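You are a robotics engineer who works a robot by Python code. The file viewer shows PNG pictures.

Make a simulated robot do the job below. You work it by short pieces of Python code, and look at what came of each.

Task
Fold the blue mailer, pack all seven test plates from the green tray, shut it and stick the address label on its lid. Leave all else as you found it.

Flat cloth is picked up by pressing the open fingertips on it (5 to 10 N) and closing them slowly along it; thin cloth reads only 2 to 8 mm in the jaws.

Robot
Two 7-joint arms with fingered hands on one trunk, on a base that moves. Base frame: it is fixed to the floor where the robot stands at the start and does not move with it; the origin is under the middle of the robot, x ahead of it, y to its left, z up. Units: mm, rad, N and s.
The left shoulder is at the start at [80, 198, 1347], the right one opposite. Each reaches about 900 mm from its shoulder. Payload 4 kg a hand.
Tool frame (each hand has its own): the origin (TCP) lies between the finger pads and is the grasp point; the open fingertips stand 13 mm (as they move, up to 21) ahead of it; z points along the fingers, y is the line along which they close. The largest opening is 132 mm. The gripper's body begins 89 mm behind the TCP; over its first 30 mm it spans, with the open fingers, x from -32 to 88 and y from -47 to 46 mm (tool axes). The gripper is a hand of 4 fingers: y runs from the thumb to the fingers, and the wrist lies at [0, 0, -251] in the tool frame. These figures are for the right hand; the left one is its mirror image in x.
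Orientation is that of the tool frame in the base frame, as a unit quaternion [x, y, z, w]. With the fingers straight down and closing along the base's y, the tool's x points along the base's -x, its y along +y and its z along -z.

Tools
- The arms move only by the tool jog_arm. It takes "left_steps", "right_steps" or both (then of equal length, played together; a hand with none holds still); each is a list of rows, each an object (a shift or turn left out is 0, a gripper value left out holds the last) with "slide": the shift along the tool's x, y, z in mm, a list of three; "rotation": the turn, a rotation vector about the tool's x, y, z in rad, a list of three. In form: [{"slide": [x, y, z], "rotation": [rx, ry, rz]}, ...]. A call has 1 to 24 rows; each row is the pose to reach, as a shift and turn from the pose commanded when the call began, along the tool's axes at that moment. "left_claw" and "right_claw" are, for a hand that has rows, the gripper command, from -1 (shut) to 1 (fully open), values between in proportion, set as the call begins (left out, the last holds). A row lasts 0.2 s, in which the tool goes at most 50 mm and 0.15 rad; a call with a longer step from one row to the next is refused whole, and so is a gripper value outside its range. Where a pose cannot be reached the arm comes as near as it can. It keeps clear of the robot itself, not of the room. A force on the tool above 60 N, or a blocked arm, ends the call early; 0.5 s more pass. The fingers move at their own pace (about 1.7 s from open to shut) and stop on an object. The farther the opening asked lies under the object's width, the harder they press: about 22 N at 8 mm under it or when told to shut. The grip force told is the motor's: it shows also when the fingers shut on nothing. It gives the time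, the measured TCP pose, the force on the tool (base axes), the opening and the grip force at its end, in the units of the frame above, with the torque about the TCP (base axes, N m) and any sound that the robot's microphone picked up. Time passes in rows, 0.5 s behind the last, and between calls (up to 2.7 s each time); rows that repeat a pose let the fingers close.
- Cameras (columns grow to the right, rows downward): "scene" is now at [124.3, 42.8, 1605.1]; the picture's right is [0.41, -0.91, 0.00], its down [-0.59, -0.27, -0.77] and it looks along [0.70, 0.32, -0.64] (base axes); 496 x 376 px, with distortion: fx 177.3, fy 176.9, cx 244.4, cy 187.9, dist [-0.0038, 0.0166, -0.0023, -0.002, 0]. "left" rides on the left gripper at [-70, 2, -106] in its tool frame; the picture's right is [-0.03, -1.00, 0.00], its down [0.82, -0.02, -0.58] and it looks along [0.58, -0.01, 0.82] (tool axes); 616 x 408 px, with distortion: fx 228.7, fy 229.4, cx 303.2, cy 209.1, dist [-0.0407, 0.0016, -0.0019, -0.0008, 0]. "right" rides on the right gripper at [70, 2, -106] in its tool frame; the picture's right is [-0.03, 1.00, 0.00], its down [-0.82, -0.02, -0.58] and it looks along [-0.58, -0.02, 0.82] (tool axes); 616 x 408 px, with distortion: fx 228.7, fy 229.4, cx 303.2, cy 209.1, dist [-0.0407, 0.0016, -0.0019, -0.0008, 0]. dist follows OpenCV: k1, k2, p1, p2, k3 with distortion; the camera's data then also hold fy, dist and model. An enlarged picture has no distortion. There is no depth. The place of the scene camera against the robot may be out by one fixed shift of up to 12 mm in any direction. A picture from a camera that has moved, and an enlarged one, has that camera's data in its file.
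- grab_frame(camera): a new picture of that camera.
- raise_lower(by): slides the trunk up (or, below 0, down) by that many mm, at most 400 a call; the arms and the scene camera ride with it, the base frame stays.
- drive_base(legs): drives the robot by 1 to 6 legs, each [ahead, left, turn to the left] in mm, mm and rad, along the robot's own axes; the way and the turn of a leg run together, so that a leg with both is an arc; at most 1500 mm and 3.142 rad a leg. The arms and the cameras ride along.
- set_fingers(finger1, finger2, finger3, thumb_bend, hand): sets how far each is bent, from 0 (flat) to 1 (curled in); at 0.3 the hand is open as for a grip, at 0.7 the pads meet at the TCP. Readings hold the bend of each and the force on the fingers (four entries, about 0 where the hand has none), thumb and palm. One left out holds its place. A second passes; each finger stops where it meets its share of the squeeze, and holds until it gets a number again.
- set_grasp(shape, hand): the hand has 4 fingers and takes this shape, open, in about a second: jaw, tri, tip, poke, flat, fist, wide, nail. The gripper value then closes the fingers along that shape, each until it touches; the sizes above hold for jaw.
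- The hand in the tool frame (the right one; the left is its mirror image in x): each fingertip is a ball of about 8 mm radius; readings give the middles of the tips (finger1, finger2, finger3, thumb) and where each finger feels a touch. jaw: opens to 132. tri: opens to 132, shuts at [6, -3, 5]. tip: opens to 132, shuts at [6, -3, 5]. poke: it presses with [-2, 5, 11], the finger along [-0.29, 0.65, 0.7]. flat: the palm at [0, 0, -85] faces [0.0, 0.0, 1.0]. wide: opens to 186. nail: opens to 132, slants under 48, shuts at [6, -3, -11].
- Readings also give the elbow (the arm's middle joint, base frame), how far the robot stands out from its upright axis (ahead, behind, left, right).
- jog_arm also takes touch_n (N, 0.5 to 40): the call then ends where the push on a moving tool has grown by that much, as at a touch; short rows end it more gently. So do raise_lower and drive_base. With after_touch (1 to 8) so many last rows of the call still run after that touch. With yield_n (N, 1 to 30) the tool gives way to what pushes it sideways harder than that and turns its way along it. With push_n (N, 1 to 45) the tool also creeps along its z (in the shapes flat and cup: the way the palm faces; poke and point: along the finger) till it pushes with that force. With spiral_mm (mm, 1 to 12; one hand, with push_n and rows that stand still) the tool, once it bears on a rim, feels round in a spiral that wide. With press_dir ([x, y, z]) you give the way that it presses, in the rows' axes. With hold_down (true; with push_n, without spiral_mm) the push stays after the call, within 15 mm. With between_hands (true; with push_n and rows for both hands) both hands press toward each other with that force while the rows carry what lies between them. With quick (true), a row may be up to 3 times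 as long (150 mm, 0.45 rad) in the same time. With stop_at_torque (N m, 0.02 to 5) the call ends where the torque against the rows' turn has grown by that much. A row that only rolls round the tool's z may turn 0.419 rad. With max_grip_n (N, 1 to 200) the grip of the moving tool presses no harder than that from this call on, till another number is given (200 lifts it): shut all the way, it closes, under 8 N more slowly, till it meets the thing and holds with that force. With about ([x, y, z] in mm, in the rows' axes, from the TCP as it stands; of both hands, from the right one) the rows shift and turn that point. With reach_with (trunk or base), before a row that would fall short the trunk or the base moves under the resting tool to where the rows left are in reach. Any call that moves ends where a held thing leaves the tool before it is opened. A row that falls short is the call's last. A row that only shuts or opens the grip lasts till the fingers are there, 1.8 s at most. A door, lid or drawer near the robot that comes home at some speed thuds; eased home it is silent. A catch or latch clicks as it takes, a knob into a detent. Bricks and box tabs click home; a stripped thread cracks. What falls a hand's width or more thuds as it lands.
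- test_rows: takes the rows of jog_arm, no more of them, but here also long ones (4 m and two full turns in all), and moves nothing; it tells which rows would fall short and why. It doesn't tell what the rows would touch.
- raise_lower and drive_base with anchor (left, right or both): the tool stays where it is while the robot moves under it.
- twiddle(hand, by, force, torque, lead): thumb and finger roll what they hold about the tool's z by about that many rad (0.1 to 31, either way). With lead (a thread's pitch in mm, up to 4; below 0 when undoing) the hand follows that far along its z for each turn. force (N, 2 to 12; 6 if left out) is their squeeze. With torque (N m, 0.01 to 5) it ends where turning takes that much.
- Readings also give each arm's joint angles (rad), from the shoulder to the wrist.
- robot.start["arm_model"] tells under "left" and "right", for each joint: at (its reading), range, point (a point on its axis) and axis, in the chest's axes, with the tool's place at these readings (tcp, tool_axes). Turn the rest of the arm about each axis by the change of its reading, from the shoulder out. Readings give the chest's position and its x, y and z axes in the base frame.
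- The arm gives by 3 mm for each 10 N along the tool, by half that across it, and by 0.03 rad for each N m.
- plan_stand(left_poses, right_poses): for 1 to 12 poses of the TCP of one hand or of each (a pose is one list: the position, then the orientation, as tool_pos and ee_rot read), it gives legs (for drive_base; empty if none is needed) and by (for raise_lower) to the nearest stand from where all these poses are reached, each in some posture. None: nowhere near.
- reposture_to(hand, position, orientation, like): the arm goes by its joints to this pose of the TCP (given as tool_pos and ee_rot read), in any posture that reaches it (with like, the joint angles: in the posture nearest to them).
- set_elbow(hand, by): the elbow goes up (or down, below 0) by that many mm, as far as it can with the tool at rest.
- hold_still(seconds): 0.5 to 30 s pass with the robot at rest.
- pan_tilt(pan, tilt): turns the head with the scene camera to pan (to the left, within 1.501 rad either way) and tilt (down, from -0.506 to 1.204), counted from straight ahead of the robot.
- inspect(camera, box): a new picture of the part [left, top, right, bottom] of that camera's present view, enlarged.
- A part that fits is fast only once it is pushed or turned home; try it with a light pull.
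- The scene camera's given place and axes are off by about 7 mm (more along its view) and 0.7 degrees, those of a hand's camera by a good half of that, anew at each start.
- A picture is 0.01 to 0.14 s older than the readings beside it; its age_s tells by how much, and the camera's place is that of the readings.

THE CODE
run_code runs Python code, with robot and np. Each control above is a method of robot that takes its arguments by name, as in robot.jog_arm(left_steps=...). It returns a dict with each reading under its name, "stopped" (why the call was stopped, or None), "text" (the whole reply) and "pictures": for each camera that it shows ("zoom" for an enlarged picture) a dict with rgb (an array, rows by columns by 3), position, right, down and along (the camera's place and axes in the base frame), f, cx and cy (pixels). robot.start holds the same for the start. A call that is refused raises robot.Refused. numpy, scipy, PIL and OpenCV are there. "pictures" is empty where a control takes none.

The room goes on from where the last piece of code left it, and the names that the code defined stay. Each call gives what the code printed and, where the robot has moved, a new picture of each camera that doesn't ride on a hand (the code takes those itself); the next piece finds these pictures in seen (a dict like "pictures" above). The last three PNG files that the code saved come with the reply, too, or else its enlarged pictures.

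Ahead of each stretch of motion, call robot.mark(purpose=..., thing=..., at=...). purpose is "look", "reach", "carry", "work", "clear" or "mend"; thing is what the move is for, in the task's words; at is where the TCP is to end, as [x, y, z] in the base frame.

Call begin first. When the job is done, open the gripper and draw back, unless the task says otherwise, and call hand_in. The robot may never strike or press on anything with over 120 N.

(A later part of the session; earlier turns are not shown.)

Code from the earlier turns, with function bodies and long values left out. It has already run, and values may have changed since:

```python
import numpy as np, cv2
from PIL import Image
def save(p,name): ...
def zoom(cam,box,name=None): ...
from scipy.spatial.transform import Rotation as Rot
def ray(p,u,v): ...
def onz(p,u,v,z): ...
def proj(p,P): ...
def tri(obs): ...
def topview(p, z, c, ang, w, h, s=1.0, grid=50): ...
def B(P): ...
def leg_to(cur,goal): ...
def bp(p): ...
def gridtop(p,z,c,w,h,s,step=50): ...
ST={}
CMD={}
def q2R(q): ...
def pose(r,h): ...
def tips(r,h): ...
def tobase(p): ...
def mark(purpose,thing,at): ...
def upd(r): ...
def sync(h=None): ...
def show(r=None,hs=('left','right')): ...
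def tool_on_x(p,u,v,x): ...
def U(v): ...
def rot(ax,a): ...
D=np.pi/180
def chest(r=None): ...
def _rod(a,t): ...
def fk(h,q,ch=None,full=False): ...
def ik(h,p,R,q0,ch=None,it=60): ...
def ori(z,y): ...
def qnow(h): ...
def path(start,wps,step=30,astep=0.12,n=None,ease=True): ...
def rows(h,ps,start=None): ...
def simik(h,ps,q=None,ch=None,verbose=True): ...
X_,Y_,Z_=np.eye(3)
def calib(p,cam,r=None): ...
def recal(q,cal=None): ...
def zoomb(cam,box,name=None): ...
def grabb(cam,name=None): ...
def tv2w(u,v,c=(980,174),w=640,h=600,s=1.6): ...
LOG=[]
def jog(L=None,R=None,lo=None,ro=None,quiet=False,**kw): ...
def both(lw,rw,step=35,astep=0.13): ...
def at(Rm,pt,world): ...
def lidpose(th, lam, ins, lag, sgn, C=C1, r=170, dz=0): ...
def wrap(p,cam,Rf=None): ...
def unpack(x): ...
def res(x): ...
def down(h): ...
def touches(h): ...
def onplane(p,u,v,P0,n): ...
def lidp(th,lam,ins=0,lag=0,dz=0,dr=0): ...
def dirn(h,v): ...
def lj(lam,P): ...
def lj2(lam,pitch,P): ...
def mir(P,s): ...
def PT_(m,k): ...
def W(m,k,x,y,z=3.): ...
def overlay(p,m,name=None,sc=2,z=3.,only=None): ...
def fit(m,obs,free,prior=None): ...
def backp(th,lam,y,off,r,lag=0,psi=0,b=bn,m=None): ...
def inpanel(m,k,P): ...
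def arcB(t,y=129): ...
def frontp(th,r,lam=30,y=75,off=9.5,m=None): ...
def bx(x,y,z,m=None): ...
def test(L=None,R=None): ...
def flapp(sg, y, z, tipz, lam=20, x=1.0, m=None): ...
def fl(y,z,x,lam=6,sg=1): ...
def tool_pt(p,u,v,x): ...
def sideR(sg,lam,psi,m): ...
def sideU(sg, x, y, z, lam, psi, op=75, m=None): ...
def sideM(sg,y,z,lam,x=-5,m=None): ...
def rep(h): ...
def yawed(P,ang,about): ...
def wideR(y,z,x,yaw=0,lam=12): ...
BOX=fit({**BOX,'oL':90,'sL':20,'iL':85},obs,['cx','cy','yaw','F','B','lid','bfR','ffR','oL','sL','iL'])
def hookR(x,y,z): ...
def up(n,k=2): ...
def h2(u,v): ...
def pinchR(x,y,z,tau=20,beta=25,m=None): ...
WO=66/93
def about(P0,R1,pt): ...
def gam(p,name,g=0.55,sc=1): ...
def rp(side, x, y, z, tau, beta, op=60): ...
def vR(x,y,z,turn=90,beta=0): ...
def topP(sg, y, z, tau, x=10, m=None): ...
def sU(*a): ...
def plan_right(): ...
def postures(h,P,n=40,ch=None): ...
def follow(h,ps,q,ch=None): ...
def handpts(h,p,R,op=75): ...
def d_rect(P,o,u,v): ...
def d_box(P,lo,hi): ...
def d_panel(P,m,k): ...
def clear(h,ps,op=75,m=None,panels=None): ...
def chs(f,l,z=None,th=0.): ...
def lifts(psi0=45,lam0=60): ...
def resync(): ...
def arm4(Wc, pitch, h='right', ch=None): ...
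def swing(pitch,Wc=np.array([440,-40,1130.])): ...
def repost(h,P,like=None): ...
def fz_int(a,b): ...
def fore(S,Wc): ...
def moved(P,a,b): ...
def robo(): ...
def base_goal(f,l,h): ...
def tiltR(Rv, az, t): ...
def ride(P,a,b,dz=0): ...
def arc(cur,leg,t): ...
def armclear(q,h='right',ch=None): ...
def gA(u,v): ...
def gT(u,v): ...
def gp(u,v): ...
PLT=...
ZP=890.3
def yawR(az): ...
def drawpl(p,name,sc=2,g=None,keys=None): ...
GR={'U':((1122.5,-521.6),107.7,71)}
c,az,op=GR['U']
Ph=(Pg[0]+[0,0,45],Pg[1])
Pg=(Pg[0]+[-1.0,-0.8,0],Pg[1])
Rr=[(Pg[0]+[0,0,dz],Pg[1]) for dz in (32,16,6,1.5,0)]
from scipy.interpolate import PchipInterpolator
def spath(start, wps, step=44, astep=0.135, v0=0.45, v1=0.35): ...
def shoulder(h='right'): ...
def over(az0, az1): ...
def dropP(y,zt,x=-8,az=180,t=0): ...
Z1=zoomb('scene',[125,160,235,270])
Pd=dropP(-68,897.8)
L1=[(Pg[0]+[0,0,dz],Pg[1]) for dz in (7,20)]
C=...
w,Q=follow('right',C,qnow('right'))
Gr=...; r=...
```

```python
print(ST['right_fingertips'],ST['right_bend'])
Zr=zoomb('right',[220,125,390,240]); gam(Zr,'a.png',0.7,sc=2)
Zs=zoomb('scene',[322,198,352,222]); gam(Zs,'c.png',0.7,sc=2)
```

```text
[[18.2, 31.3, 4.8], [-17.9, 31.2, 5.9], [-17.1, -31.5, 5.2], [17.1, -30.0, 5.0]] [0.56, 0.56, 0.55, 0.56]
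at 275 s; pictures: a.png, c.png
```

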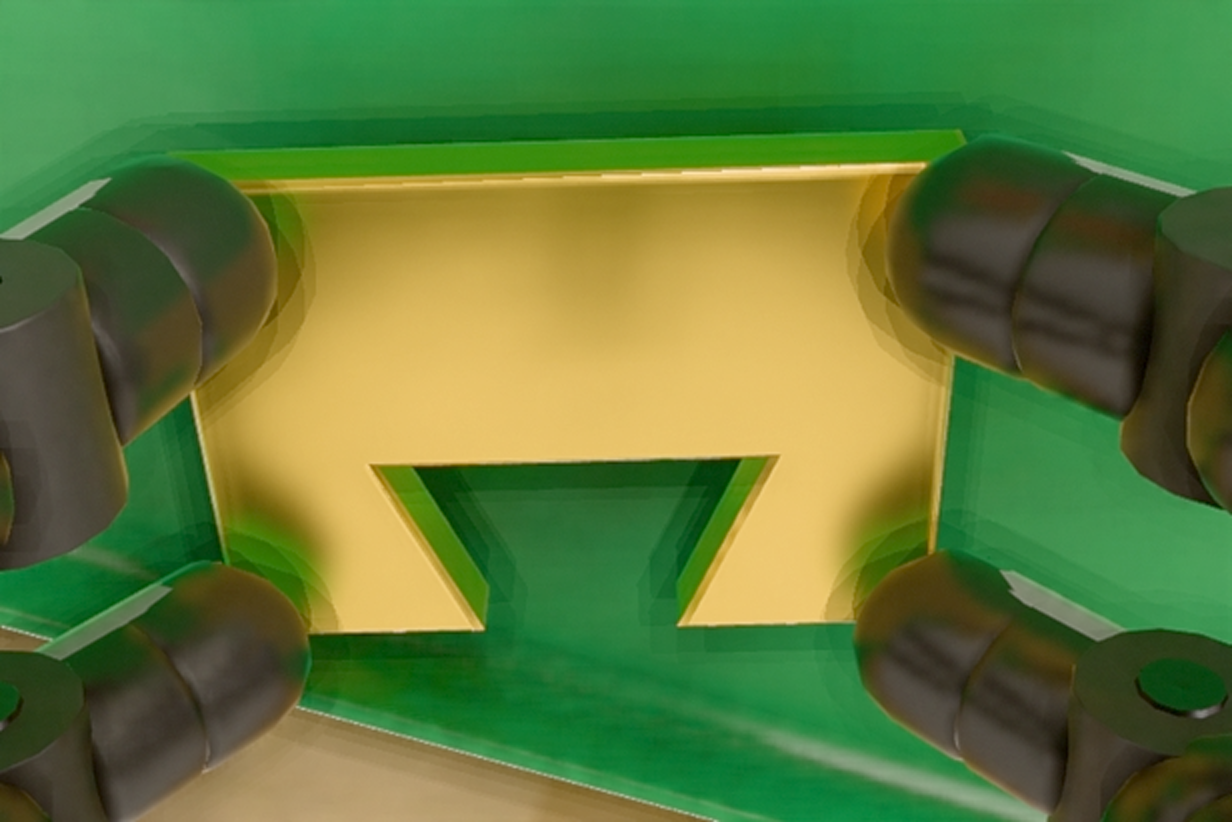

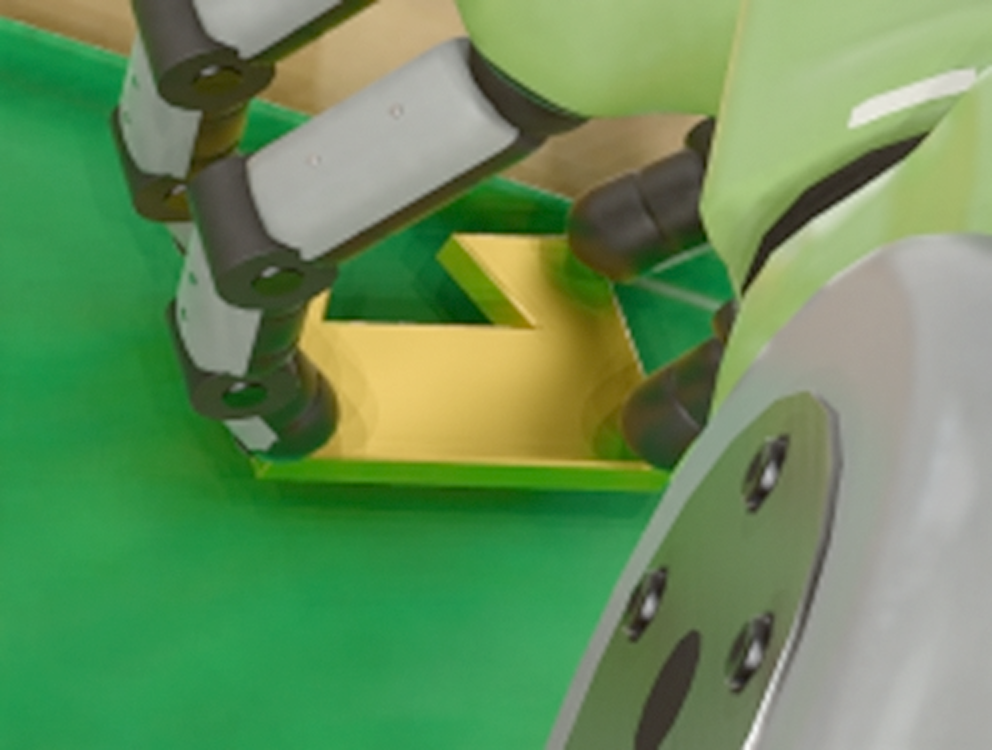

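```python
for r in LOG:
    for h in ('left','right'):
        if r.get(h+'_shape') in ('nail','tip','tri','poke'):
            print(r['time'],h,r[h+'_shape'],r[h+'_opening'],r[h+'_fingertips'],r.get(h+'_touch'),r[h+'_tool_pos'][2],r[h+'_force'],r[h+'_bend'])
print(robot.start['text'][:1500])
```

```text
, -11.2], [-18.5, -29.3, -11.5]] None 955.6 [0.7, 0.0, 0.1] [0.61, 0.61, 0.61, 0.44]
34.0 left nail 41.3 [[-18.5, 29.2, -10.8], [17.6, 29.3, -11.2], [17.8, -28.8, -11.2], [-18.5, -29.3, -11.5]] None 956.3 [-0.6, 0.7, 0.5] [0.61, 0.61, 0.61, 0.44]
35.2 left nail 41.3 [[-18.5, 29.2, -10.8], [17.6, 29.3, -11.2], [17.8, -28.8, -11.2], [-18.5, -29.3, -11.5]] None 893.8 [0.6, 0.0, -0.3] [0.61, 0.61, 0.61, 0.44]
37.2 left nail 40.9 [[-18.5, 29.2, -10.8], [17.6, 29.3, -11.2], [17.8, -28.8, -11.2], [-18.5, -29.3, -11.5]] [None, [17.5, 30.5, -2.6], None, None] 882.0 [0.4, 0.2, 0.3] [0.61, 0.61, 0.61, 0.44]
39.3 left nail 42.1 [[-18.5, 29.2, -10.8], [17.6, 29.3, -11.2], [17.8, -28.8, -11.2], [-18.5, -29.3, -11.5]] [[-18.1, 25.3, -2.5], [19.2, 25.5, -0.8], [19.3, -25.4, -2.8], None] 877.8 [-0.2, 1.1, 3.5] [0.61, 0.61, 0.61, 0.45]
40.8 left nail 41.8 [[-18.5, 29.2, -10.8], [17.6, 29.3, -11.2], [17.8, -28.8, -11.2], [-18.5, -29.3, -11.5]] [[-18.3, 24.1, -4.1], [18.7, 24.0, -4.1], [19.8, -24.6, -2.1], None] 878.9 [-0.1, 2.0, 3.4] [0.61, 0.61, 0.61, 0.45]
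43.2 left nail 41.8 [[-17.9, 28.8, -10.5], [17.6, 29.3, -11.2], [17.2, -30.2, -10.6], [-18.5, -29.3, -11.5]] None 894.8 [-0.4, 0.2, -1.7] [0.61, 0.61, 0.61, 0.45]
44.1 left nail 41.8 [[-17.9, 28.8, -10.5], [17.6, 29.3, -11.2], [17.2, -30.2, -10.6], [-18.5, -29.3, -11.5]] None 894.7 [-0.4, -0.3, 0.0] [0.61, 0.61, 0.61, 0.45]
45.5 left nail 100.3 [[-18.7, 58.0, 6.1], [18.8, 58.3, 4.9], [18.0, -58.6, 4.9], [-17.6, -58.2, 6.2]] None 910.2 [-0.1, -0.2, -0.8] [0.4, 0.4, 0.4, 0.4]
46.8 left nail 100.5 [[-18.7, 58.0, 6.1], [18.8, 58.3, 4.9], [18.0, -58.6, 4.9], [-17.6, -58.2, 6.2]] None 899.8 [0.3, -0.8, 1.2] [0.4, 0.4, 0.4, 0.4]
48.1 left nail 99.6 [[-17.5, 57.8, 5.3], [18.8, 58.3, 4.9], [18.0, -58.6, 4.9], [-17.6, -58.2, 6.2]] [None, [18.9, 56.2, 12.1], None, None] 900.7 [-0.3, 0.7, 0.4] [0.4, 0.39, 0.4, 0.4]
49.0 left nail 99.6 [[-17.5, 57.8, 5.3], [17.2, 59.3, 5.5], [18.0, -58.6, 4.9], [-17.6, -58.2, 6.2]] [None, [19.1, 63.5, 13.3], None, None] 898.2 [-0.1, 0.3, 1.5] [0.4, 0.39, 0.4, 0.4]
50.7 left nail 99.6 [[-17.5, 57.8, 5.3], [17.5, 58.2, 5.3], [18.0, -58.6, 4.9], [-17.6, -58.2, 6.2]] [None, [18.7, 61.4, 12.4], None, None] 900.1 [-0.5, 0.7, 2.7] [0.4, 0.4, 0.4, 0.39]
53.1 left nail 79.8 [[-17.3, 47.6, 6.4], [18.3, 47.4, 6.6], [18.5, -47.0, 4.7], [-17.7, -47.8, 5.7]] None 930.6 [0.8, -0.1, 1.4] [0.46, 0.46, 0.46, 0.47]
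54.7 left nail 79.8 [[-17.3, 47.6, 6.4], [18.3, 47.4, 6.6], [18.5, -47.0, 4.7], [-17.7, -47.8, 5.7]] None 930.4 [0.0, -0.4, -0.1] [0.46, 0.46, 0.46, 0.47]
58.0 left nail 79.8 [[-17.3, 47.6, 6.4], [18.3, 47.4, 6.6], [18.5, -47.0, 4.7], [-17.7, -47.8, 5.7]] None 931.0 [0.4, -0.4, -0.5] [0.46, 0.46, 0.46, 0.47]
60.3 left nail 79.8 [[-17.3, 47.6, 6.4], [18.3, 47.4, 6.6], [18.5, -47.0, 4.7], [-17.7, -47.8, 5.7]] None 929.5 [-0.2, 1.0, -0.2] [0.46, 0.46, 0.46, 0.47]
63.3 left nail 79.8 [[-17.3, 47.6, 6.4], [18.3, 47.4, 6.6], [18.5, -47.0, 4.7], [-17.7, -47.8, 5.7]] None 929.4 [-1.3, 0.4, -0.1] [0.46, 0.46, 0.46, 0.47]
65.7 left nail 79.4 [[-17.7, 47.6, 5.3], [18.3, 48.0, 4.9], [18.5, -47.0, 4.7], [-17.7, -47.8, 5.7]] [[-17.8, 56.9, 1.3], [17.5, 58.4, 0.2], None, None] 906.6 [0.6, -1.5, 4.6] [0.46, 0.46, 0.46, 0.47]
67.0 left nail 81.1 [[-18.2, 49.2, 5.2], [18.6, 49.5, 4.4], [18.5, -47.0, 4.7], [-17.7, -47.8, 5.7]] [[-18.0, 57.7, 1.8], [18.5, 60.6, 0.2], None, None] 905.4 [2.3, -2.1, 3.4] [0.45, 0.45, 0.46, 0.46]
68.7 left nail 79.5 [[-17.9, 47.4, 5.6], [17.8, 47.1, 4.7], [18.5, -47.0, 4.7], [-17.7, -47.8, 5.7]] [[-17.8, 61.8, -7.8], [18.7, 62.1, -6.7], None, None] 894.3 [-2.3, -3.5, 14.1] [0.46, 0.46, 0.46, 0.47]
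71.5 left nail 80.5 [[-18.1, 47.3, 6.1], [17.8, 47.1, 4.7], [18.5, -47.0, 4.7], [-17.7, -47.8, 5.7]] [[-19.2, 47.4, -9.2], None, None, None] 941.5 [0.7, 1.2, -0.4] [0.46, 0.46, 0.46, 0.46]
72.8 left nail 80.4 [[-17.3, 47.8, 5.1], [18.0, 50.3, 4.6], [18.5, -47.0, 4.7], [-17.7, -47.8, 5.7]] [[-18.3, 41.2, 2.4], [19.4, 42.8, 2.6], None, None] 967.0 [0.6, 1.5, -2.3] [0.46, 0.45, 0.46, 0.46]
74.7 left nail 43.6 [[-18.3, 32.2, -12.9], [17.0, 36.4, -17.9], [18.2, -29.0, -10.8], [-18.2, -29.9, -10.2]] [None, [18.8, 29.9, -20.5], None, None] 970.8 [0.2, 1.5, -1.8] [0.59, 0.57, 0.61, 0.44]
76.8 left nail 43.0 [[-18.5, 30.4, -11.0], [17.6, 26.8, -10.8], [18.2, -29.0, -10.8], [-18.0, -30.2, -10.9]] [[-16.2, 37.6, -68.7], [20.9, 21.8, -13.3], None, None] 1027.0 [0.9, 1.2, -1.4] [0.6, 0.62, 0.61, 0.43]
78.7 left nail 44.0 [[-18.5, 30.4, -11.0], [17.2, 29.7, -11.2], [18.2, -29.0, -10.8], [-18.0, -30.2, -10.9]] [[-16.1, 33.3, -73.7], [21.1, 23.9, -13.0], None, None] 1024.4 [0.0, 3.0, -0.8] [0.61, 0.6, 0.61, 0.43]
80.4 left nail 42.9 [[-18.1, 30.0, -10.2], [17.8, 29.7, -9.3], [18.2, -29.0, -10.8], [-18.0, -30.2, -10.9]] [None, [20.0, 23.7, -13.8], None, None] 1023.6 [1.1, -0.1, -0.3] [0.6, 0.6, 0.61, 0.43]
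83.5 left nail 42.9 [[-18.1, 30.0, -10.2], [17.8, 29.7, -9.3], [18.2, -29.0, -10.8], [-18.0, -30.2, -10.9]] None 1007.2 [-0.5, -0.5, 0.6] [0.6, 0.6, 0.61, 0.43]
84.8 left nail 42.9 [[-18.1, 30.0, -10.2], [17.8, 29.7, -9.3], [18.2, -29.0, -10.8], [-18.0, -30.2, -10.9]] None 1007.2 [0.7, -0.1, 0.0] [0.6, 0.6, 0.61, 0.43]
87.7 left nail 42.9 [[-18.1, 30.0, -10.2], [18.3, 29.9, -10.9], [18.2, -29.0, -10.8], [-18.0, -30.2, -10.9]] [None, [22.4, 24.0, -9.3], None, None] 988.2 [1.4, 0.3, 1.0] [0.6, 0.61, 0.61, 0.43]
90.5 left nail 42.9 [[-18.1, 30.0, -10.2], [18.3, 29.9, -10.9], [18.2, -29.0, -10.8], [-18.0, -30.2, -10.9]] None 1027.0 [0.8, 0.3, 0.0] [0.6, 0.61, 0.61, 0.43]
93.6 left nail 42.9 [[-18.1, 30.0, -10.2], [18.3, 29.9, -10.9], [18.2, -29.0, -10.8], [-18.0, -30.2, -10.9]] None 997.2 [-0.4, -0.7, 0.4] [0.6, 0.61, 0.61, 0.43]
99.5 left nail 42.9 [[-18.1, 30.0, -10.2], [18.3, 29.9, -10.9], [18.2, -29.0, -10.8], [-18.0, -30.2, -10.9]] None 872.0 [0.0, -0.9, -0.2] [0.6, 0.61, 0.61, 0.43]
100.8 left nail 42.9 [[-18.1, 30.0, -10.2], [18.3, 29.9, -10.9], [18.2, -29.0, -10.8], [-18.0, -30.2, -10.9]] None 872.9 [-0.6, -0.1, 0.2] [0.6, 0.61, 0.61, 0.43]
104.7 left nail 41.9 [[-18.2, 29.0, -11.5], [17.6, 28.8, -11.3], [18.5, -30.2, -11.1], [-18.0, -30.2, -10.9]] [None, None, [15.0, -25.7, -3.0], [-22.9, -25.1, -3.6]] 943.5 [-4.4, -0.3, 2.0] [0.61, 0.61, 0.61, 0.42]
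105.7 left nail 43.7 [[-18.2, 29.0, -11.5], [17.6, 28.8, -11.3], [17.4, -31.1, -11.7], [-18.0, -30.2, -10.9]] [None, None, [17.7, -26.8, -3.5], [-18.5, -25.4, -3.2]] 939.0 [-5.4, -1.9, 2.7] [0.61, 0.61, 0.6, 0.44]
107.4 left nail 43.0 [[-17.8, 29.2, -10.7], [17.6, 28.8, -11.3], [18.1, -30.0, -11.2], [-18.0, -30.2, -10.9]] None 947.0 [0.2, 0.4, -0.7] [0.61, 0.61, 0.61, 0.44]
110.4 left nail 132.0 [[-18.7, 74.4, 5.0], [17.8, 74.6, 4.8], [17.8, -73.5, 5.2], [-17.5, -73.8, 6.0]] None 956.6 [-0.1, -0.9, 0.1] [0.3, 0.3, 0.3, 0.3]
time: 0.0
left_tool_pos: [388.6, 388.9, 987.2]
left_ee_rot: [0.001, 1.0, 0.0, -0.001]
left_force: [-0.1, 0.5, 0.2]
left_moment: [0.04, -0.02, 0.01]
left_opening: 131.9
left_gripper_force: 0.1
left_shape: jaw
left_bend: [0.3, 0.3, 0.3, 0.3]
left_finger forces: [0.1, 0.0, 0.0, 0.0, 0.0, 0.0]
left_fingertips: [[-17.5, 74.2, 4.6], [18.2, 74.1, 5.2], [17.7, -74.2, 5.2], [-17.8, -73.5, 4.9]]
left_joint angles: [0.559, -0.607, 1.628, 0.955, 1.061, -2.599, 2.073]
left_elbow: [138.6, 232.0, 1153.2]
right_tool_pos: [458.8, 4.7, 1051.8]
right_ee_rot: [0.001, 1.0, -0.001, 0.0]
right_force: [-0.4, -0.2, -0.1]
right_moment: [0.0, 0.0, 0.03]
right_opening: 131.8
right_gripper_force: 0.0
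right_shape: jaw
right_bend: [0.3, 0.3, 0.3, 0.3]
right_finger forces: [0.0, 0.0, 0.1, 0.1, 0.0, 0.0]
right_fingertips: [[17.5, 74.1, 5.4], [-18.0, 73.8, 5.1], [-17.9, -74.5, 5.1], [17.4, -74.3, 5.3]]
right_joint angles: [-0.494, -0.175, 1.597, 0.639, 1.847, 2.861, 0.77]
right_elbow: [208.2, -132.2, 1194.6]
trunk travel left (down, up): [-756.0, 84.0]
robot x, y, heading: [-2.3, 1.6, 0.002]
stands out: [520.0, 275.0, 473.0, 288.0]
chest position: [2.2, -0.4, 1346.8]
chest axes: [[1.0, 0.0, -0.0017], [0.0, 1.0, -0.0009], [0.0017, 0.0009, 1.0]]
head pan, tilt: [0.424, 0.698]
at 275 s; pictures: none, as the robot has not moved
```

```python
Zr0=zoomb('right',[262,140,352,220])
upd(robot.hold_still(seconds=2.0)); show(hs=['right']); print(ST['right_fingertips'])
Zr1=zoomb('right',[262,140,352,220]); gam(Zr1,'a.png',0.7,sc=2)
def edges(p):
    im=p['rgb'].astype(float); y=im[...,0]-im[...,2]-0.0*im[...,1]; col=im[:,290:330,0].mean(1); g=np.gradient(cv2.GaussianBlur(col[:,None],(0,0),1.2)[:,0])
    out=[]
    for i in (np.argmax(g),np.argmin(g)):
        a,b,c=np.abs(g[i-1:i+2]); out.append(i+0.5*(a-c)/(a-2*b+c))
    return out
for p in (Zr0,Zr1):
    e=edges(p); print(np.round(e,2),p['f'])
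    # plate top: front edge and notch bottom are 26 mm apart
    pp,RR=pose(ST,'right')
    for zt in (12.5,13.5):
        Q=[RR.T@(onplane(p,310,v,pp+RR[:,2]*zt,RR[:,2])-pp) for v in e]; print(zt,np.round(Q,1).tolist())
```

```text
t 276.8 stopped: None
right p [1119.9 -521.3  916.3] z [-0.  0. -1.] y [-0.31  0.95  0.  ] F [-0.  -0.5 -1.5] open 46.7 grip 9.5 ff [7.8, 7.3, 8.1, 0.0, 6.8, 0.0]
  | left_mean force: [-0.09, 0.07, 0.02] | right_mean force: [-0.04, 0.03, -1.45] | right_touch: [[21.1, 31.3, 13.2], [-20.0, 30.7, 13.5], [-17.6, -33.0, 13.9], [19.8, -33.0, 12.8]]
[[18.2, 31.3, 4.8], [-17.9, 31.2, 5.9], [-17.1, -31.5, 5.2], [17.1, -30.0, 5.0]]
[ 43.47 252.36] 1173.0
12.5 [[18.1, 5.6, 12.5], [-7.7, 5.3, 12.5]]
13.5 [[17.7, 5.6, 13.5], [-8.3, 5.4, 13.5]]
[ 43.24 252.14] 1173.0
12.5 [[17.9, 5.7, 12.5], [-7.8, 5.4, 12.5]]
13.5 [[17.5, 5.7, 13.5], [-8.4, 5.4, 13.5]]
at 277 s; pictures: scene, a.png
```

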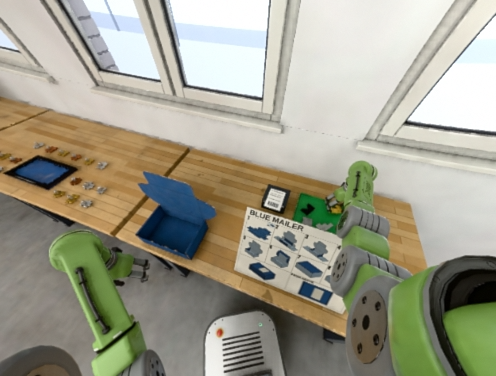

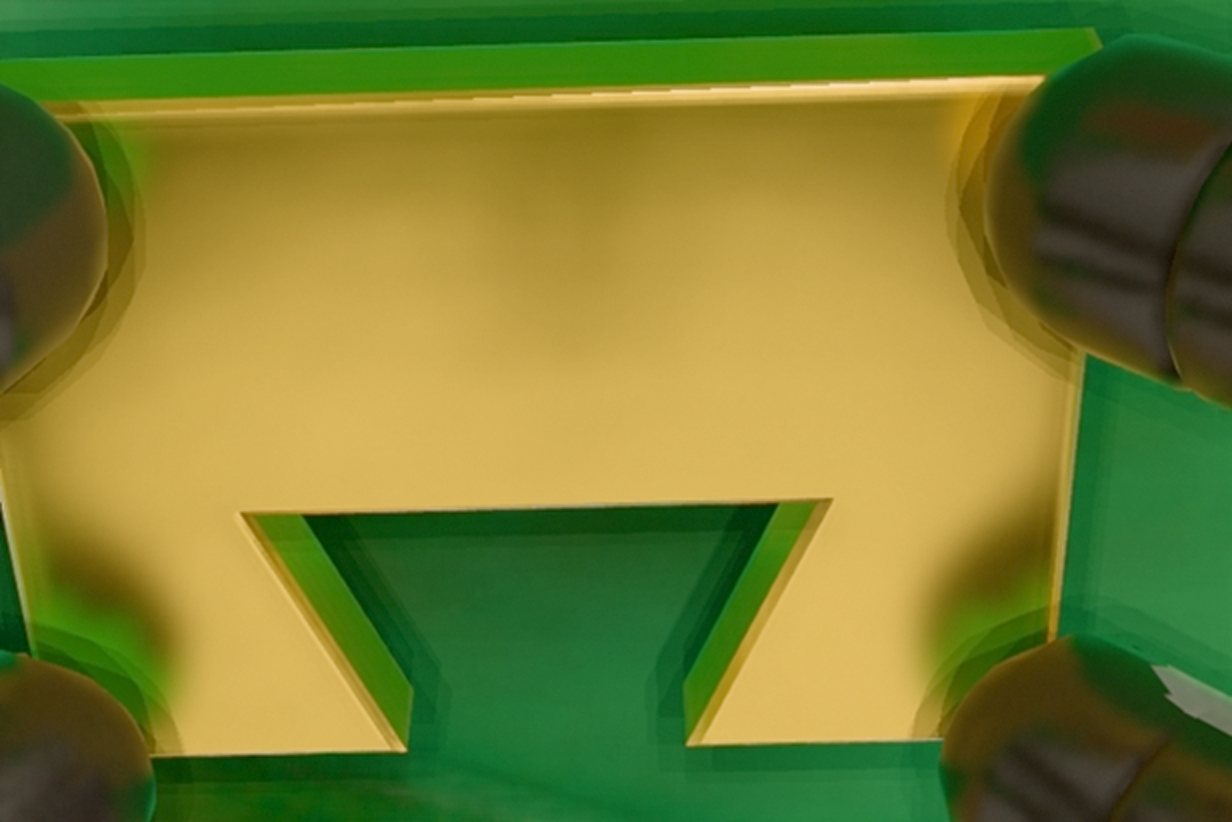

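```python
def over(az0,az1):
    S=shoulder(); out=[]
    for (f,l,z,t,k) in [(945,-215,1178,12,0.45),(845,-110,1192,17,0.65),(752,-35,1160,15,0.8)]:
        a=np.degrees(np.arctan2(l-S[1],f-S[0])); out.append((np.array([f,l,z],float),tiltR(yawR(az0+k*(az1-az0)),a,t)))
    return out
BOX.update(lid=-2.,cx=734.,cy=160.)
Pd=dropP(-66,903.,x=-3)
C=spath(CMD['right'],[(Pg[0]+[-15,20,110],Pg[1]),(np.array([1040.,-380,1118]),tiltR(yawR(az+12),5,5))]+over(az,180)+[(Pd[0]+[-12,-14,160],Pd[1]),(Pd[0]+[0,0,75],Pd[1]),(Pd[0]+[0,0,5],Pd[1])],step=42)
w,Q=follow('right',C,qnow('right')); print(len(C),round(w,1),min(armclear(q) for q in Q),clear('right',C,50))
if test(R=C):
    r=jog(R=C[:6])
    if not r['stopped'] and ST['right_opening']>42:
        r=jog(R=C[6:]); Gr=grabb('right'); overlay(Gr,BOX,'a.png',only=['base','F','B'])
        if not r['stopped']:
            r=jog(R=[(Pd[0]+[0,0,dz],Pd[1]) for dz in (2,0,-2)],touch_n=2.0); print(qnow('right').round(2))
Z1=zoomb('scene',[125,160,235,270],'c.png'); up('c.png')
```

```text
27 0.3 87 {'base': (12, 26, 0), 'F': (13, 26, 6), 'bench': (15, 26, 0), 'iR': (17, 26, 10), 'B': (19, 26, 2), 'sR': (19, 26, 10), 'lid': (20, 26, 2), 'ffR': (22, 26, 14), 'bfR': (22, 26, 10), 'oR': (23, 26, 10), 'wR': (28, 26, 10), 'card': (34, 13, 12), 'tuck': (35, 26, 22)}
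every row is in reach
t 278.0 stopped: stopped in row 4 (right hand): the held thing left the tool; the commanded pose is now the measured one
right p [1114.6 -512.6  978.4] z [ 0.01 -0.   -1.  ] y [-0.31  0.95 -0.  ] F [ 0.6  0.5 -0.3] open 21.6 grip 0.0 ff [0.1, 0.0, 0.1, 0.0, 0.0, 0.1]
  | right joints allow a turn about the tool's z of: [4.363, -1.745] | stopped in row 4 (right hand): the held thing left the tool; the commanded pose is now the measured one
at 278 s; pictures: scene, c.png
```

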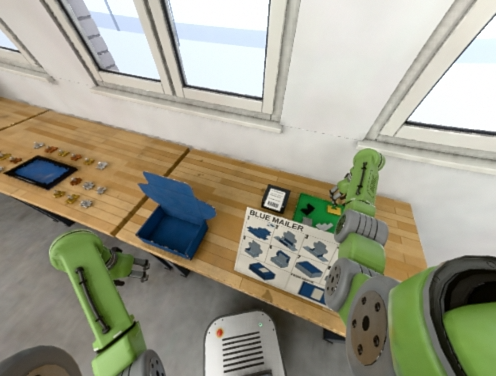

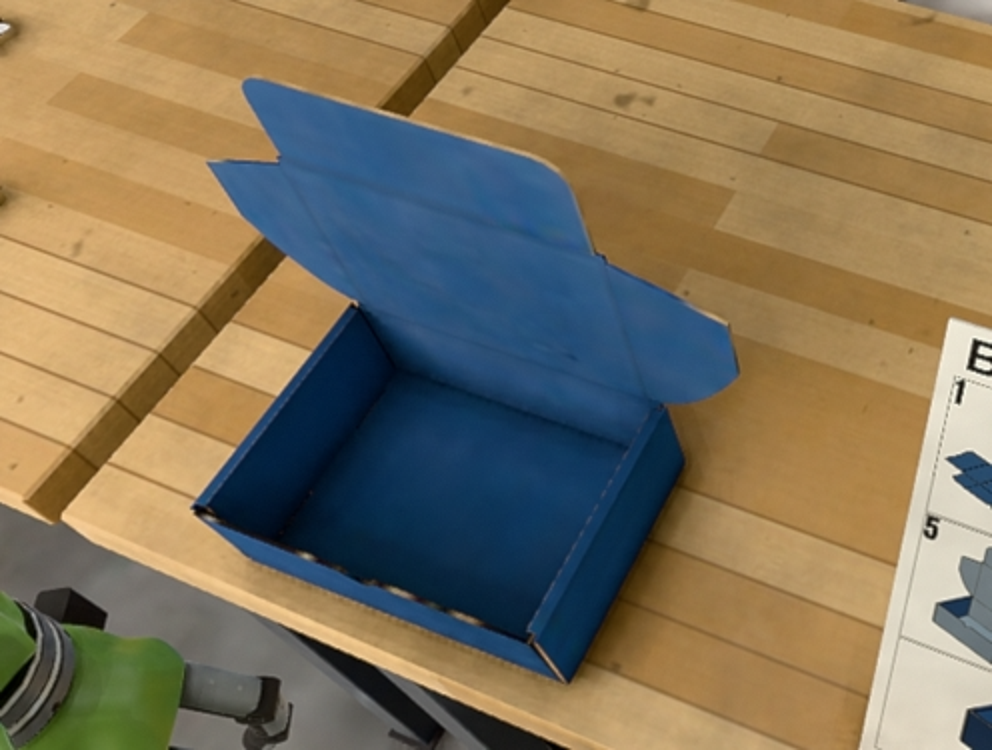

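```python
sync()
Gr=grabb('right'); drawpl(Gr,'a.png')
Zr=zoomb('right',[200,40,420,220]); Image.fromarray(gridtop(Zr,ZP,(1110,-520),200,140,5,step=20)).save('b.png')
```

```text
at 279 s; pictures: a.png, b.png
```

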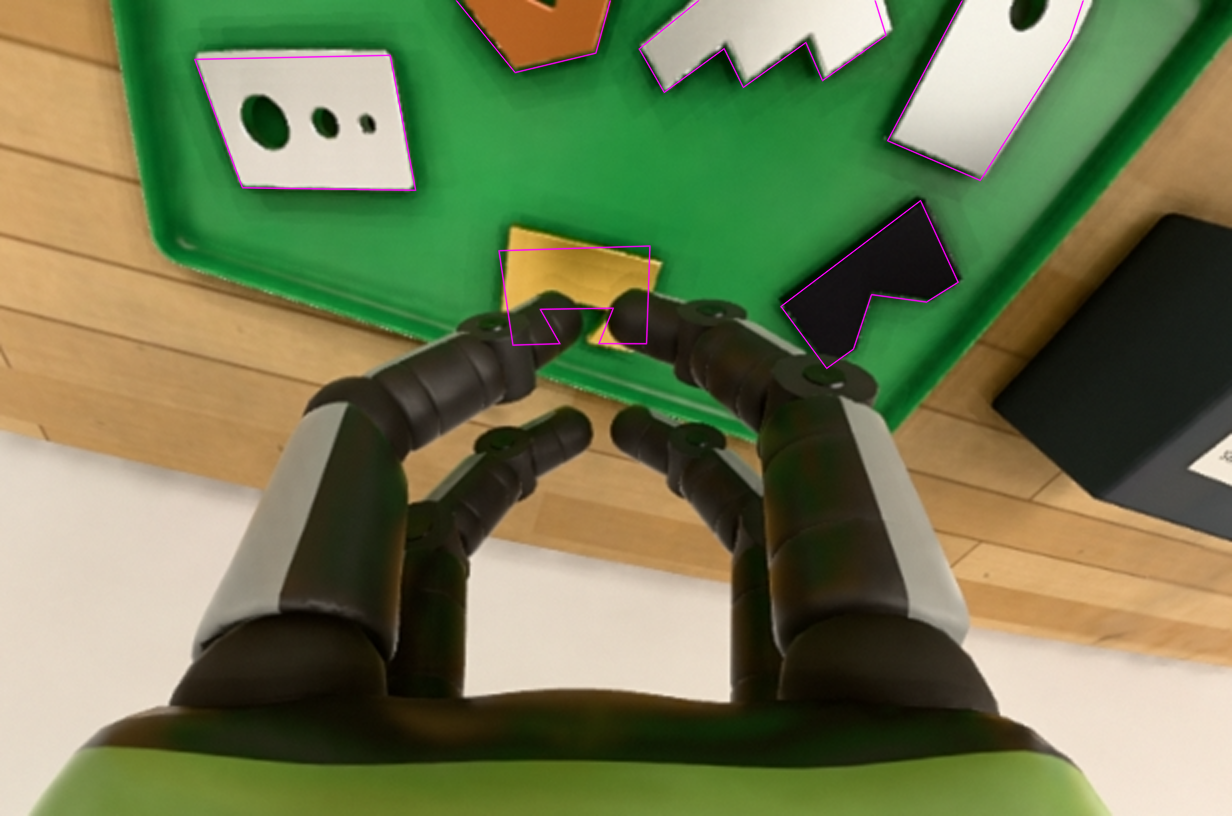

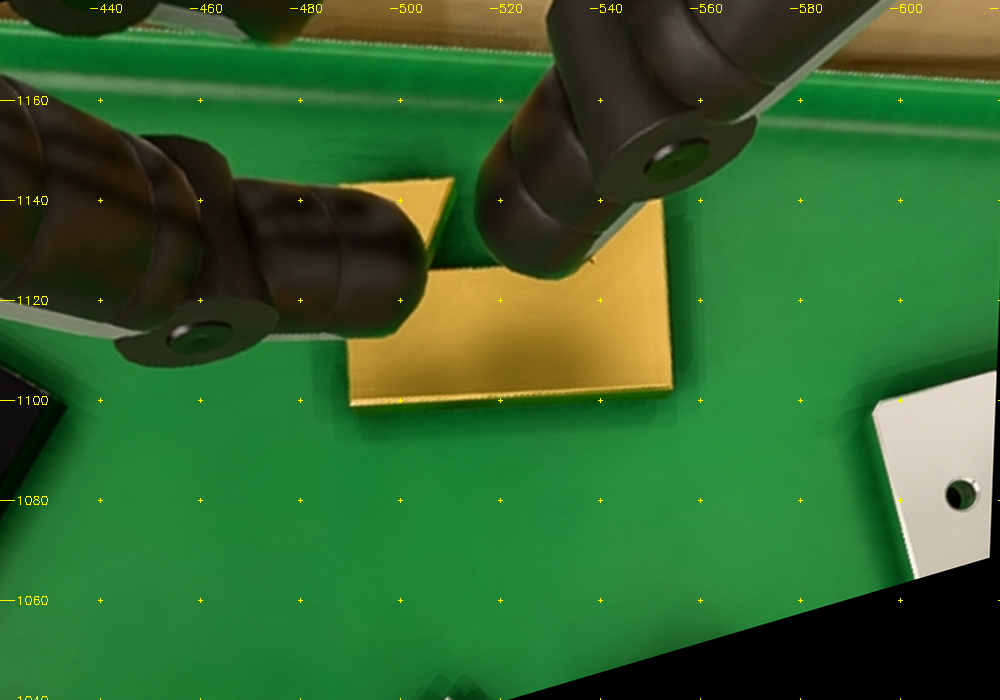

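```python
def rigid(P,a0,a1,b0,b1):
    th=np.arctan2(*(np.subtract(b1,b0))[::-1])-np.arctan2(*(np.subtract(a1,a0))[::-1]); Rz=rot(Z_,th)[:2,:2]
    return (P-np.mean([a0,a1],0))@Rz.T+np.mean([b0,b1],0)
PLT['U']=rigid(PLT['U'],PLT['U'][7],PLT['U'][6],(1099,-490),(1102.5,-554.5))
mark('reach','three-hole test plate',[1087.6,-633.6,882])
upd(robot.set_grasp(shape='nail',hand='right')); sync('right')
c,az,op=(1087.6,-633.8),15.2,48
Pg=(np.array([*c,881.5]),yawR(az)); Ph=(Pg[0]+[0,0,28],Pg[1])
Rr=spath(CMD['right'],[(np.array([1095.,-610,955]),yawR(az+18)),Ph],step=40,astep=0.145)
w,Q=follow('right',Rr+[Pg],qnow('right')); print(len(Rr),round(w,1),[armclear(q) for q in Q],Q[-1].round(2))
if test(R=Rr+[Pg]):
    r=jog(R=Rr,ro=op); print(ST['right_fingertips'],qnow('right').round(2),armclear(qnow('right')))
    Gr=grabb('right'); drawpl(Gr,'a.png',g=(Pg,op))
```

```text
13 0.2 [93, 95, 96, 97, 98, 99, 99, 100, 100, 100, 95, 91, 89, 86] [ 0.86  0.75  0.25  0.33  0.47 -1.59 -0.15]
every row is in reach
t 282.6 stopped: None
right p [1087.7 -636.7  908.6] z [-0. -0. -1.] y [ 0.97  0.26 -0.01] F [-0.4 -0.1 -0.2] open 48.6 grip 0.0 ff [0.0, 0.1, 0.0, 0.0, 0.0, 0.0]
  | right joints allow a turn about the tool's z of: [3.142, -2.967]
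[[18.3, 31.4, -10.7], [-18.7, 31.9, -11.2], [-17.6, -32.5, -10.6], [18.1, -31.9, -11.4]] [ 0.87  0.67  0.41  0.33  0.51 -1.7  -0.11] 92
at 283 s; pictures: scene, a.png
```

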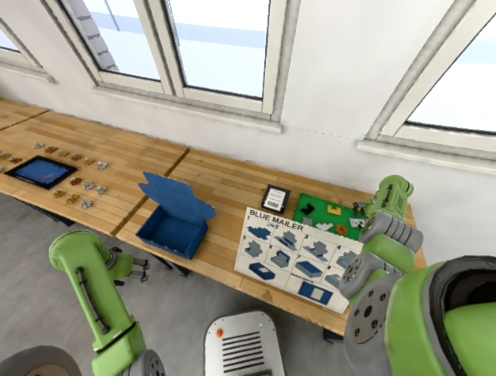

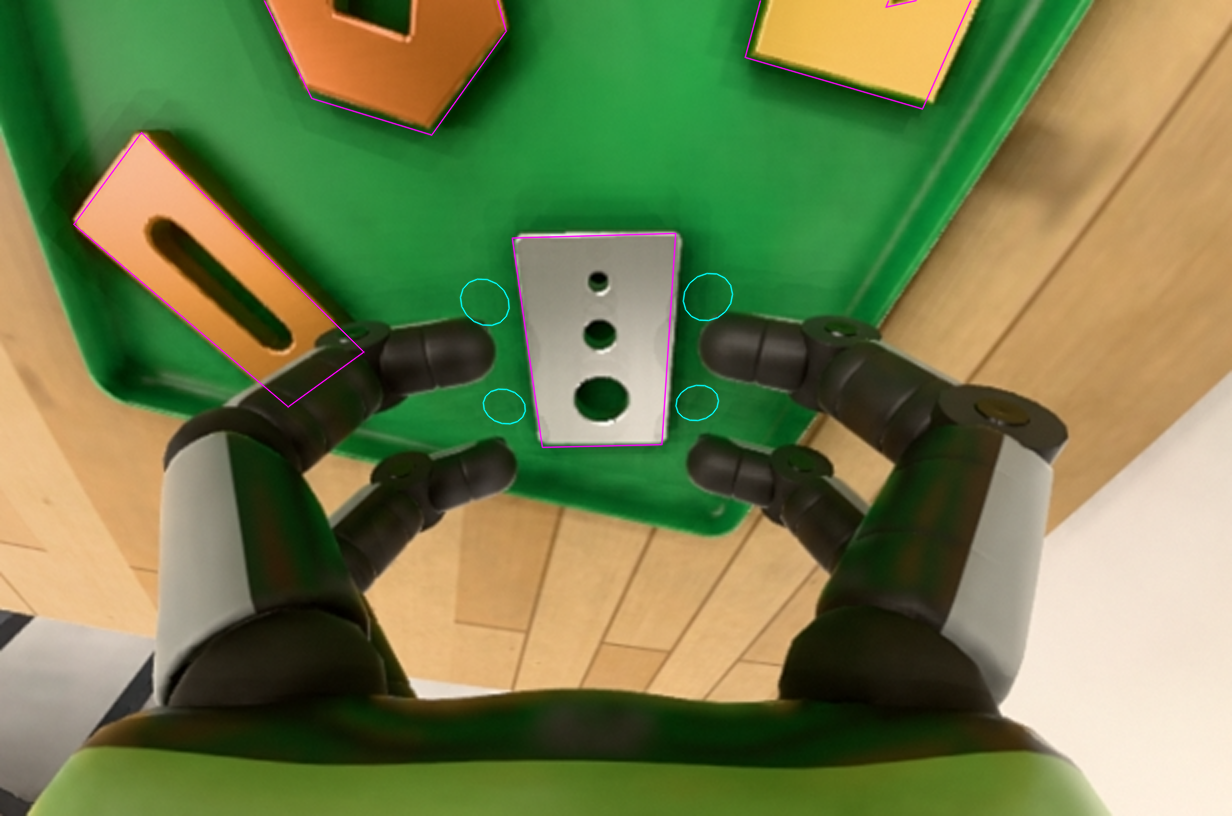

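```python
Pg=(np.array([1087.8,-632.5,881.0]),Pg[1])
r=jog(R=[(Pg[0]+[0,0,dz],Pg[1]) for dz in (17,7,2,0)]); print(np.round(tips(ST,'right'),1).tolist())
if not r['stopped'] and np.linalg.norm(ST['right_force'])<9:
    r=jog(R=[CMD['right']]*4,ro=0,max_grip_n=14,push_n=3); print(np.round(tips(ST,'right'),1).tolist(),ST['right_fingertips'])
Zr=zoomb('right',[220,100,390,250]); gam(Zr,'a.png',0.7,sc=2)
```

```text
t 283.7 stopped: None
right p [1087.7 -634.2  882.6] z [-0. -0. -1.] y [ 0.97  0.26 -0.  ] F [ 1.3 -0.8  1.6] open 48.6 grip 0.0 ff [0.3, 0.0, 0.8, 0.1, 0.1, 0.0]
  | right_touch: [-, -, [-18.6, -28.4, -1.4], -] | right joints allow a turn about the tool's z of: [3.142, -2.793]
[[1113.3, -608.3, 893.2], [1123.4, -643.9, 893.8], [1061.5, -659.6, 893.2], [1052.2, -625.0, 894.0]]
t 285.8 stopped: None
right p [1086.9 -633.8  879.9] z [ 0. -0. -1.] y [0.97 0.26 0.  ] F [-0.7 -0.5  2.7] open 39.4 grip 14.4 ff [10.8, 10.9, 11.3, 0.1, 12.4, 0.0]
  | left_mean force: [-0.21, -0.25, -0.22] | right_mean force: [-0.83, -1.12, 3.29] | right_touch: [[18.5, 22.0, -11.1], [-17.9, 21.8, -11.6], [-18.2, -22.0, -10.6], [19.1, -21.9, -10.0]] | right joints allow a turn about the tool's z of: [3.142, -2.793]
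[[1109.2, -609.2, 892.2], [1117.1, -643.8, 892.2], [1065.9, -658.0, 892.6], [1056.2, -623.7, 890.6]] [[17.9, 27.9, -12.3], [-17.6, 26.6, -12.2], [-17.9, -26.5, -12.7], [17.7, -27.0, -10.8]]
at 286 s; pictures: scene, a.png
```

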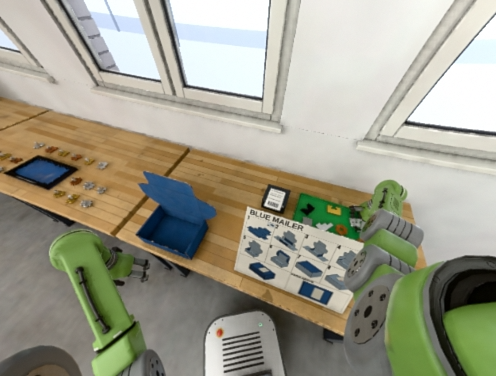

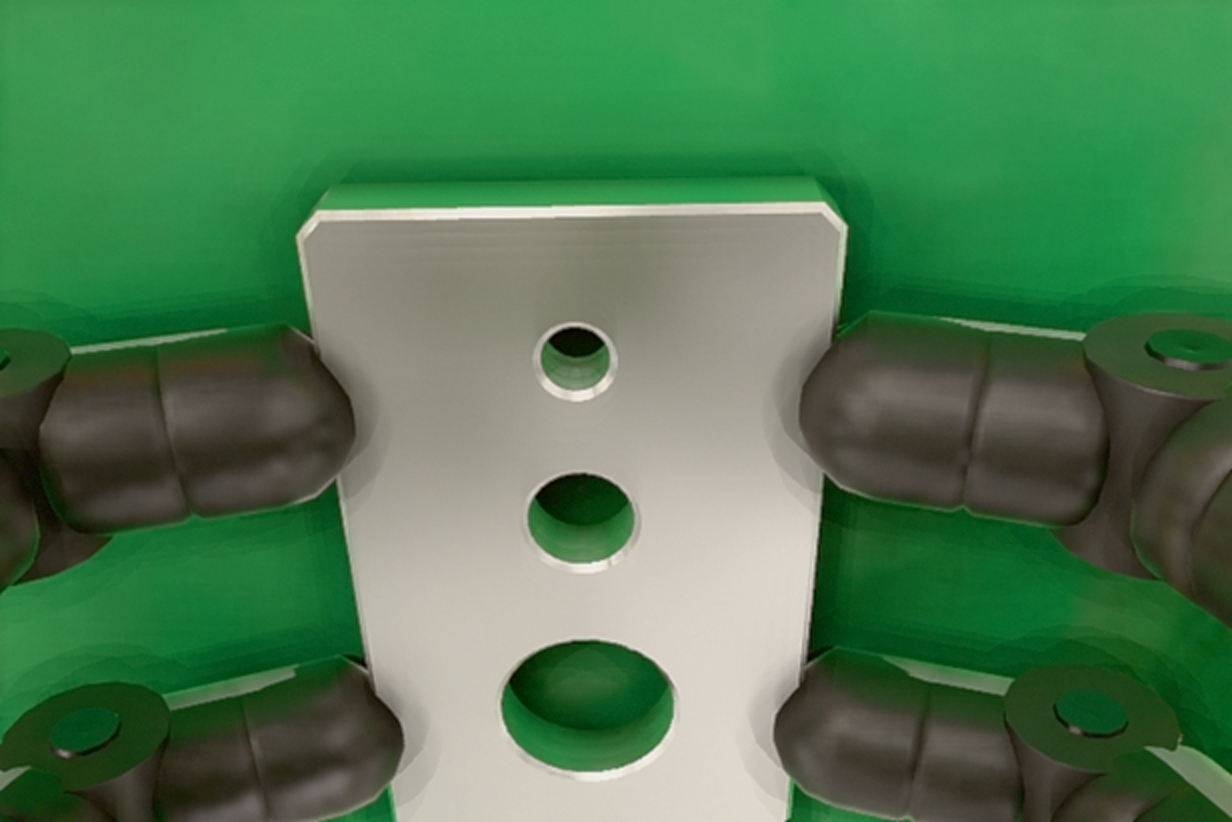

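```python
sync('right'); p0,R0=CMD['right']
mark('carry','three-hole test plate',dropP(-66,881)[0])
r=jog(R=[(p0+[0,0,dz],R0) for dz in (8,16,24)]); print(ST['right_fingertips'])
Zr=zoomb('right',[220,100,390,250]); gam(Zr,'a.png',0.7,sc=2)
```

```text
t 286.9 stopped: None
right p [1087.4 -634.2  903.4] z [ 0. -0. -1.] y [0.97 0.26 0.  ] F [-0.1  0.5 -1.8] open 37.5 grip 13.8 ff [9.3, 9.8, 9.4, 0.0, 9.6, 0.1]
  | right_touch: [[18.7, 21.8, -4.2], [-17.8, 21.3, -3.3], [-19.1, -21.1, -3.6], [18.3, -21.5, -4.9]] | right joints allow a turn about the tool's z of: [3.142, -2.967]
[[17.9, 25.9, -10.6], [-18.3, 25.4, -10.9], [-17.8, -27.5, -10.3], [17.7, -27.0, -10.8]]
at 287 s; pictures: scene, a.png
```

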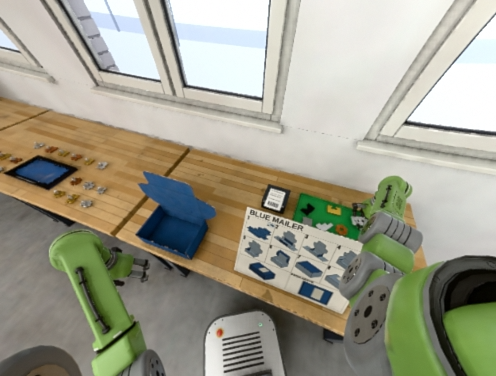

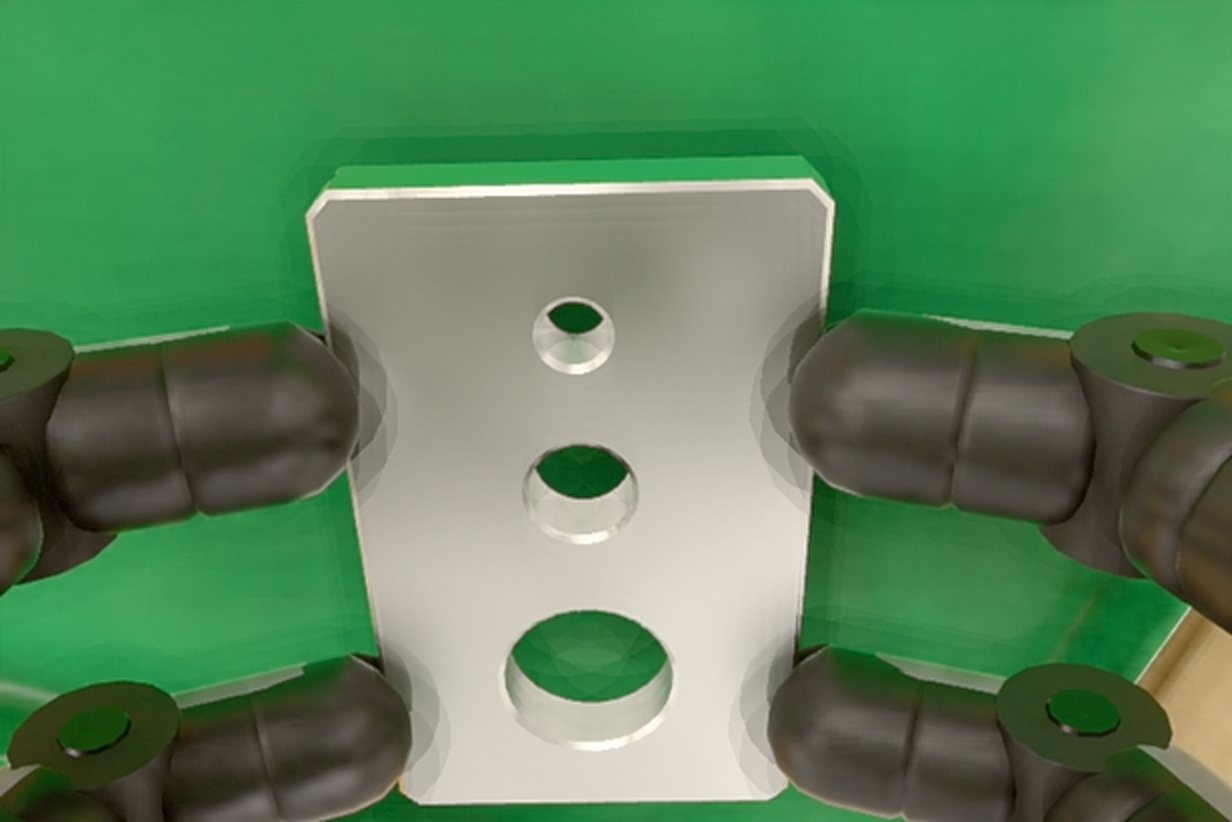

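```python
import inspect as _i
r=grabb('right'); gam(r,'a.png',0.7,2)
s=grabb('scene'); gam(s,'b.png',0.8,2)
print(ST['text'])
print(proj(s,np.array([pose(ST,'right')[0]])))
```

```text
time: 286.9
left_tool_pos: [415.9, 349.5, 1012.0]
left_ee_rot: [0.889, 0.458, -0.001, 0.0]
left_force: [0.4, 0.0, 0.0]
left_moment: [0.0, 0.0, -0.07]
left_opening: 49.8
left_gripper_force: 0.1
left_shape: wide
left_bend: [0.54, 0.55, 0.55, 0.55]
left_finger forces: [0.0, 0.0, 0.0, 0.0, 0.0, 0.1]
left_fingertips: [[-17.8, 34.2, 4.4], [18.4, 32.8, 4.6], [18.2, -33.0, 5.7], [-17.6, -33.1, 5.2]]
left_joint angles: [0.473, -0.752, 1.192, 1.576, 1.157, -2.709, -0.874]
left_elbow: [367.9, 62.8, 1165.0]
right_tool_pos: [1253.0, -120.7, 903.4]
right_ee_rot: [0.424, 0.906, 0.0, 0.001]
right_force: [-0.3, 0.4, -1.8]
right_moment: [-0.02, 0.02, -0.03]
right_opening: 37.5
right_gripper_force: 13.8
right_shape: nail
right_bend: [0.64, 0.64, 0.63, 0.47]
right_finger forces: [9.3, 9.8, 9.4, 0.0, 9.6, 0.1]
right_fingertips: [[17.9, 25.9, -10.6], [-18.3, 25.4, -10.9], [-17.8, -27.5, -10.3], [17.7, -27.0, -10.8]]
right_touch: [[18.7, 21.8, -4.2], [-17.8, 21.3, -3.3], [-19.1, -21.1, -3.6], [18.3, -21.5, -4.9]]
right_joint angles: [0.867, 0.67, 0.407, 0.325, 0.508, -1.676, -0.119]
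right_elbow: [957.6, -142.6, 1242.6]
right joints allow a turn about the tool's z of: [3.142, -2.967]
trunk travel left (down, up): [-832.0, 8.0]
robot x, y, heading: [480.9, -108.3, 0.938]
stands out: [526.0, 275.0, 392.0, 686.0]
chest position: [483.3, -107.0, 1423.2]
chest axes: [[0.5911, 0.8066, -0.0016], [-0.8066, 0.5911, 0.0012], [0.0019, 0.0006, 1.0]]
head pan, tilt: [-0.15, 0.899]
[[359.94393402 220.93961043]]
at 287 s; pictures: a.png, b.png
```

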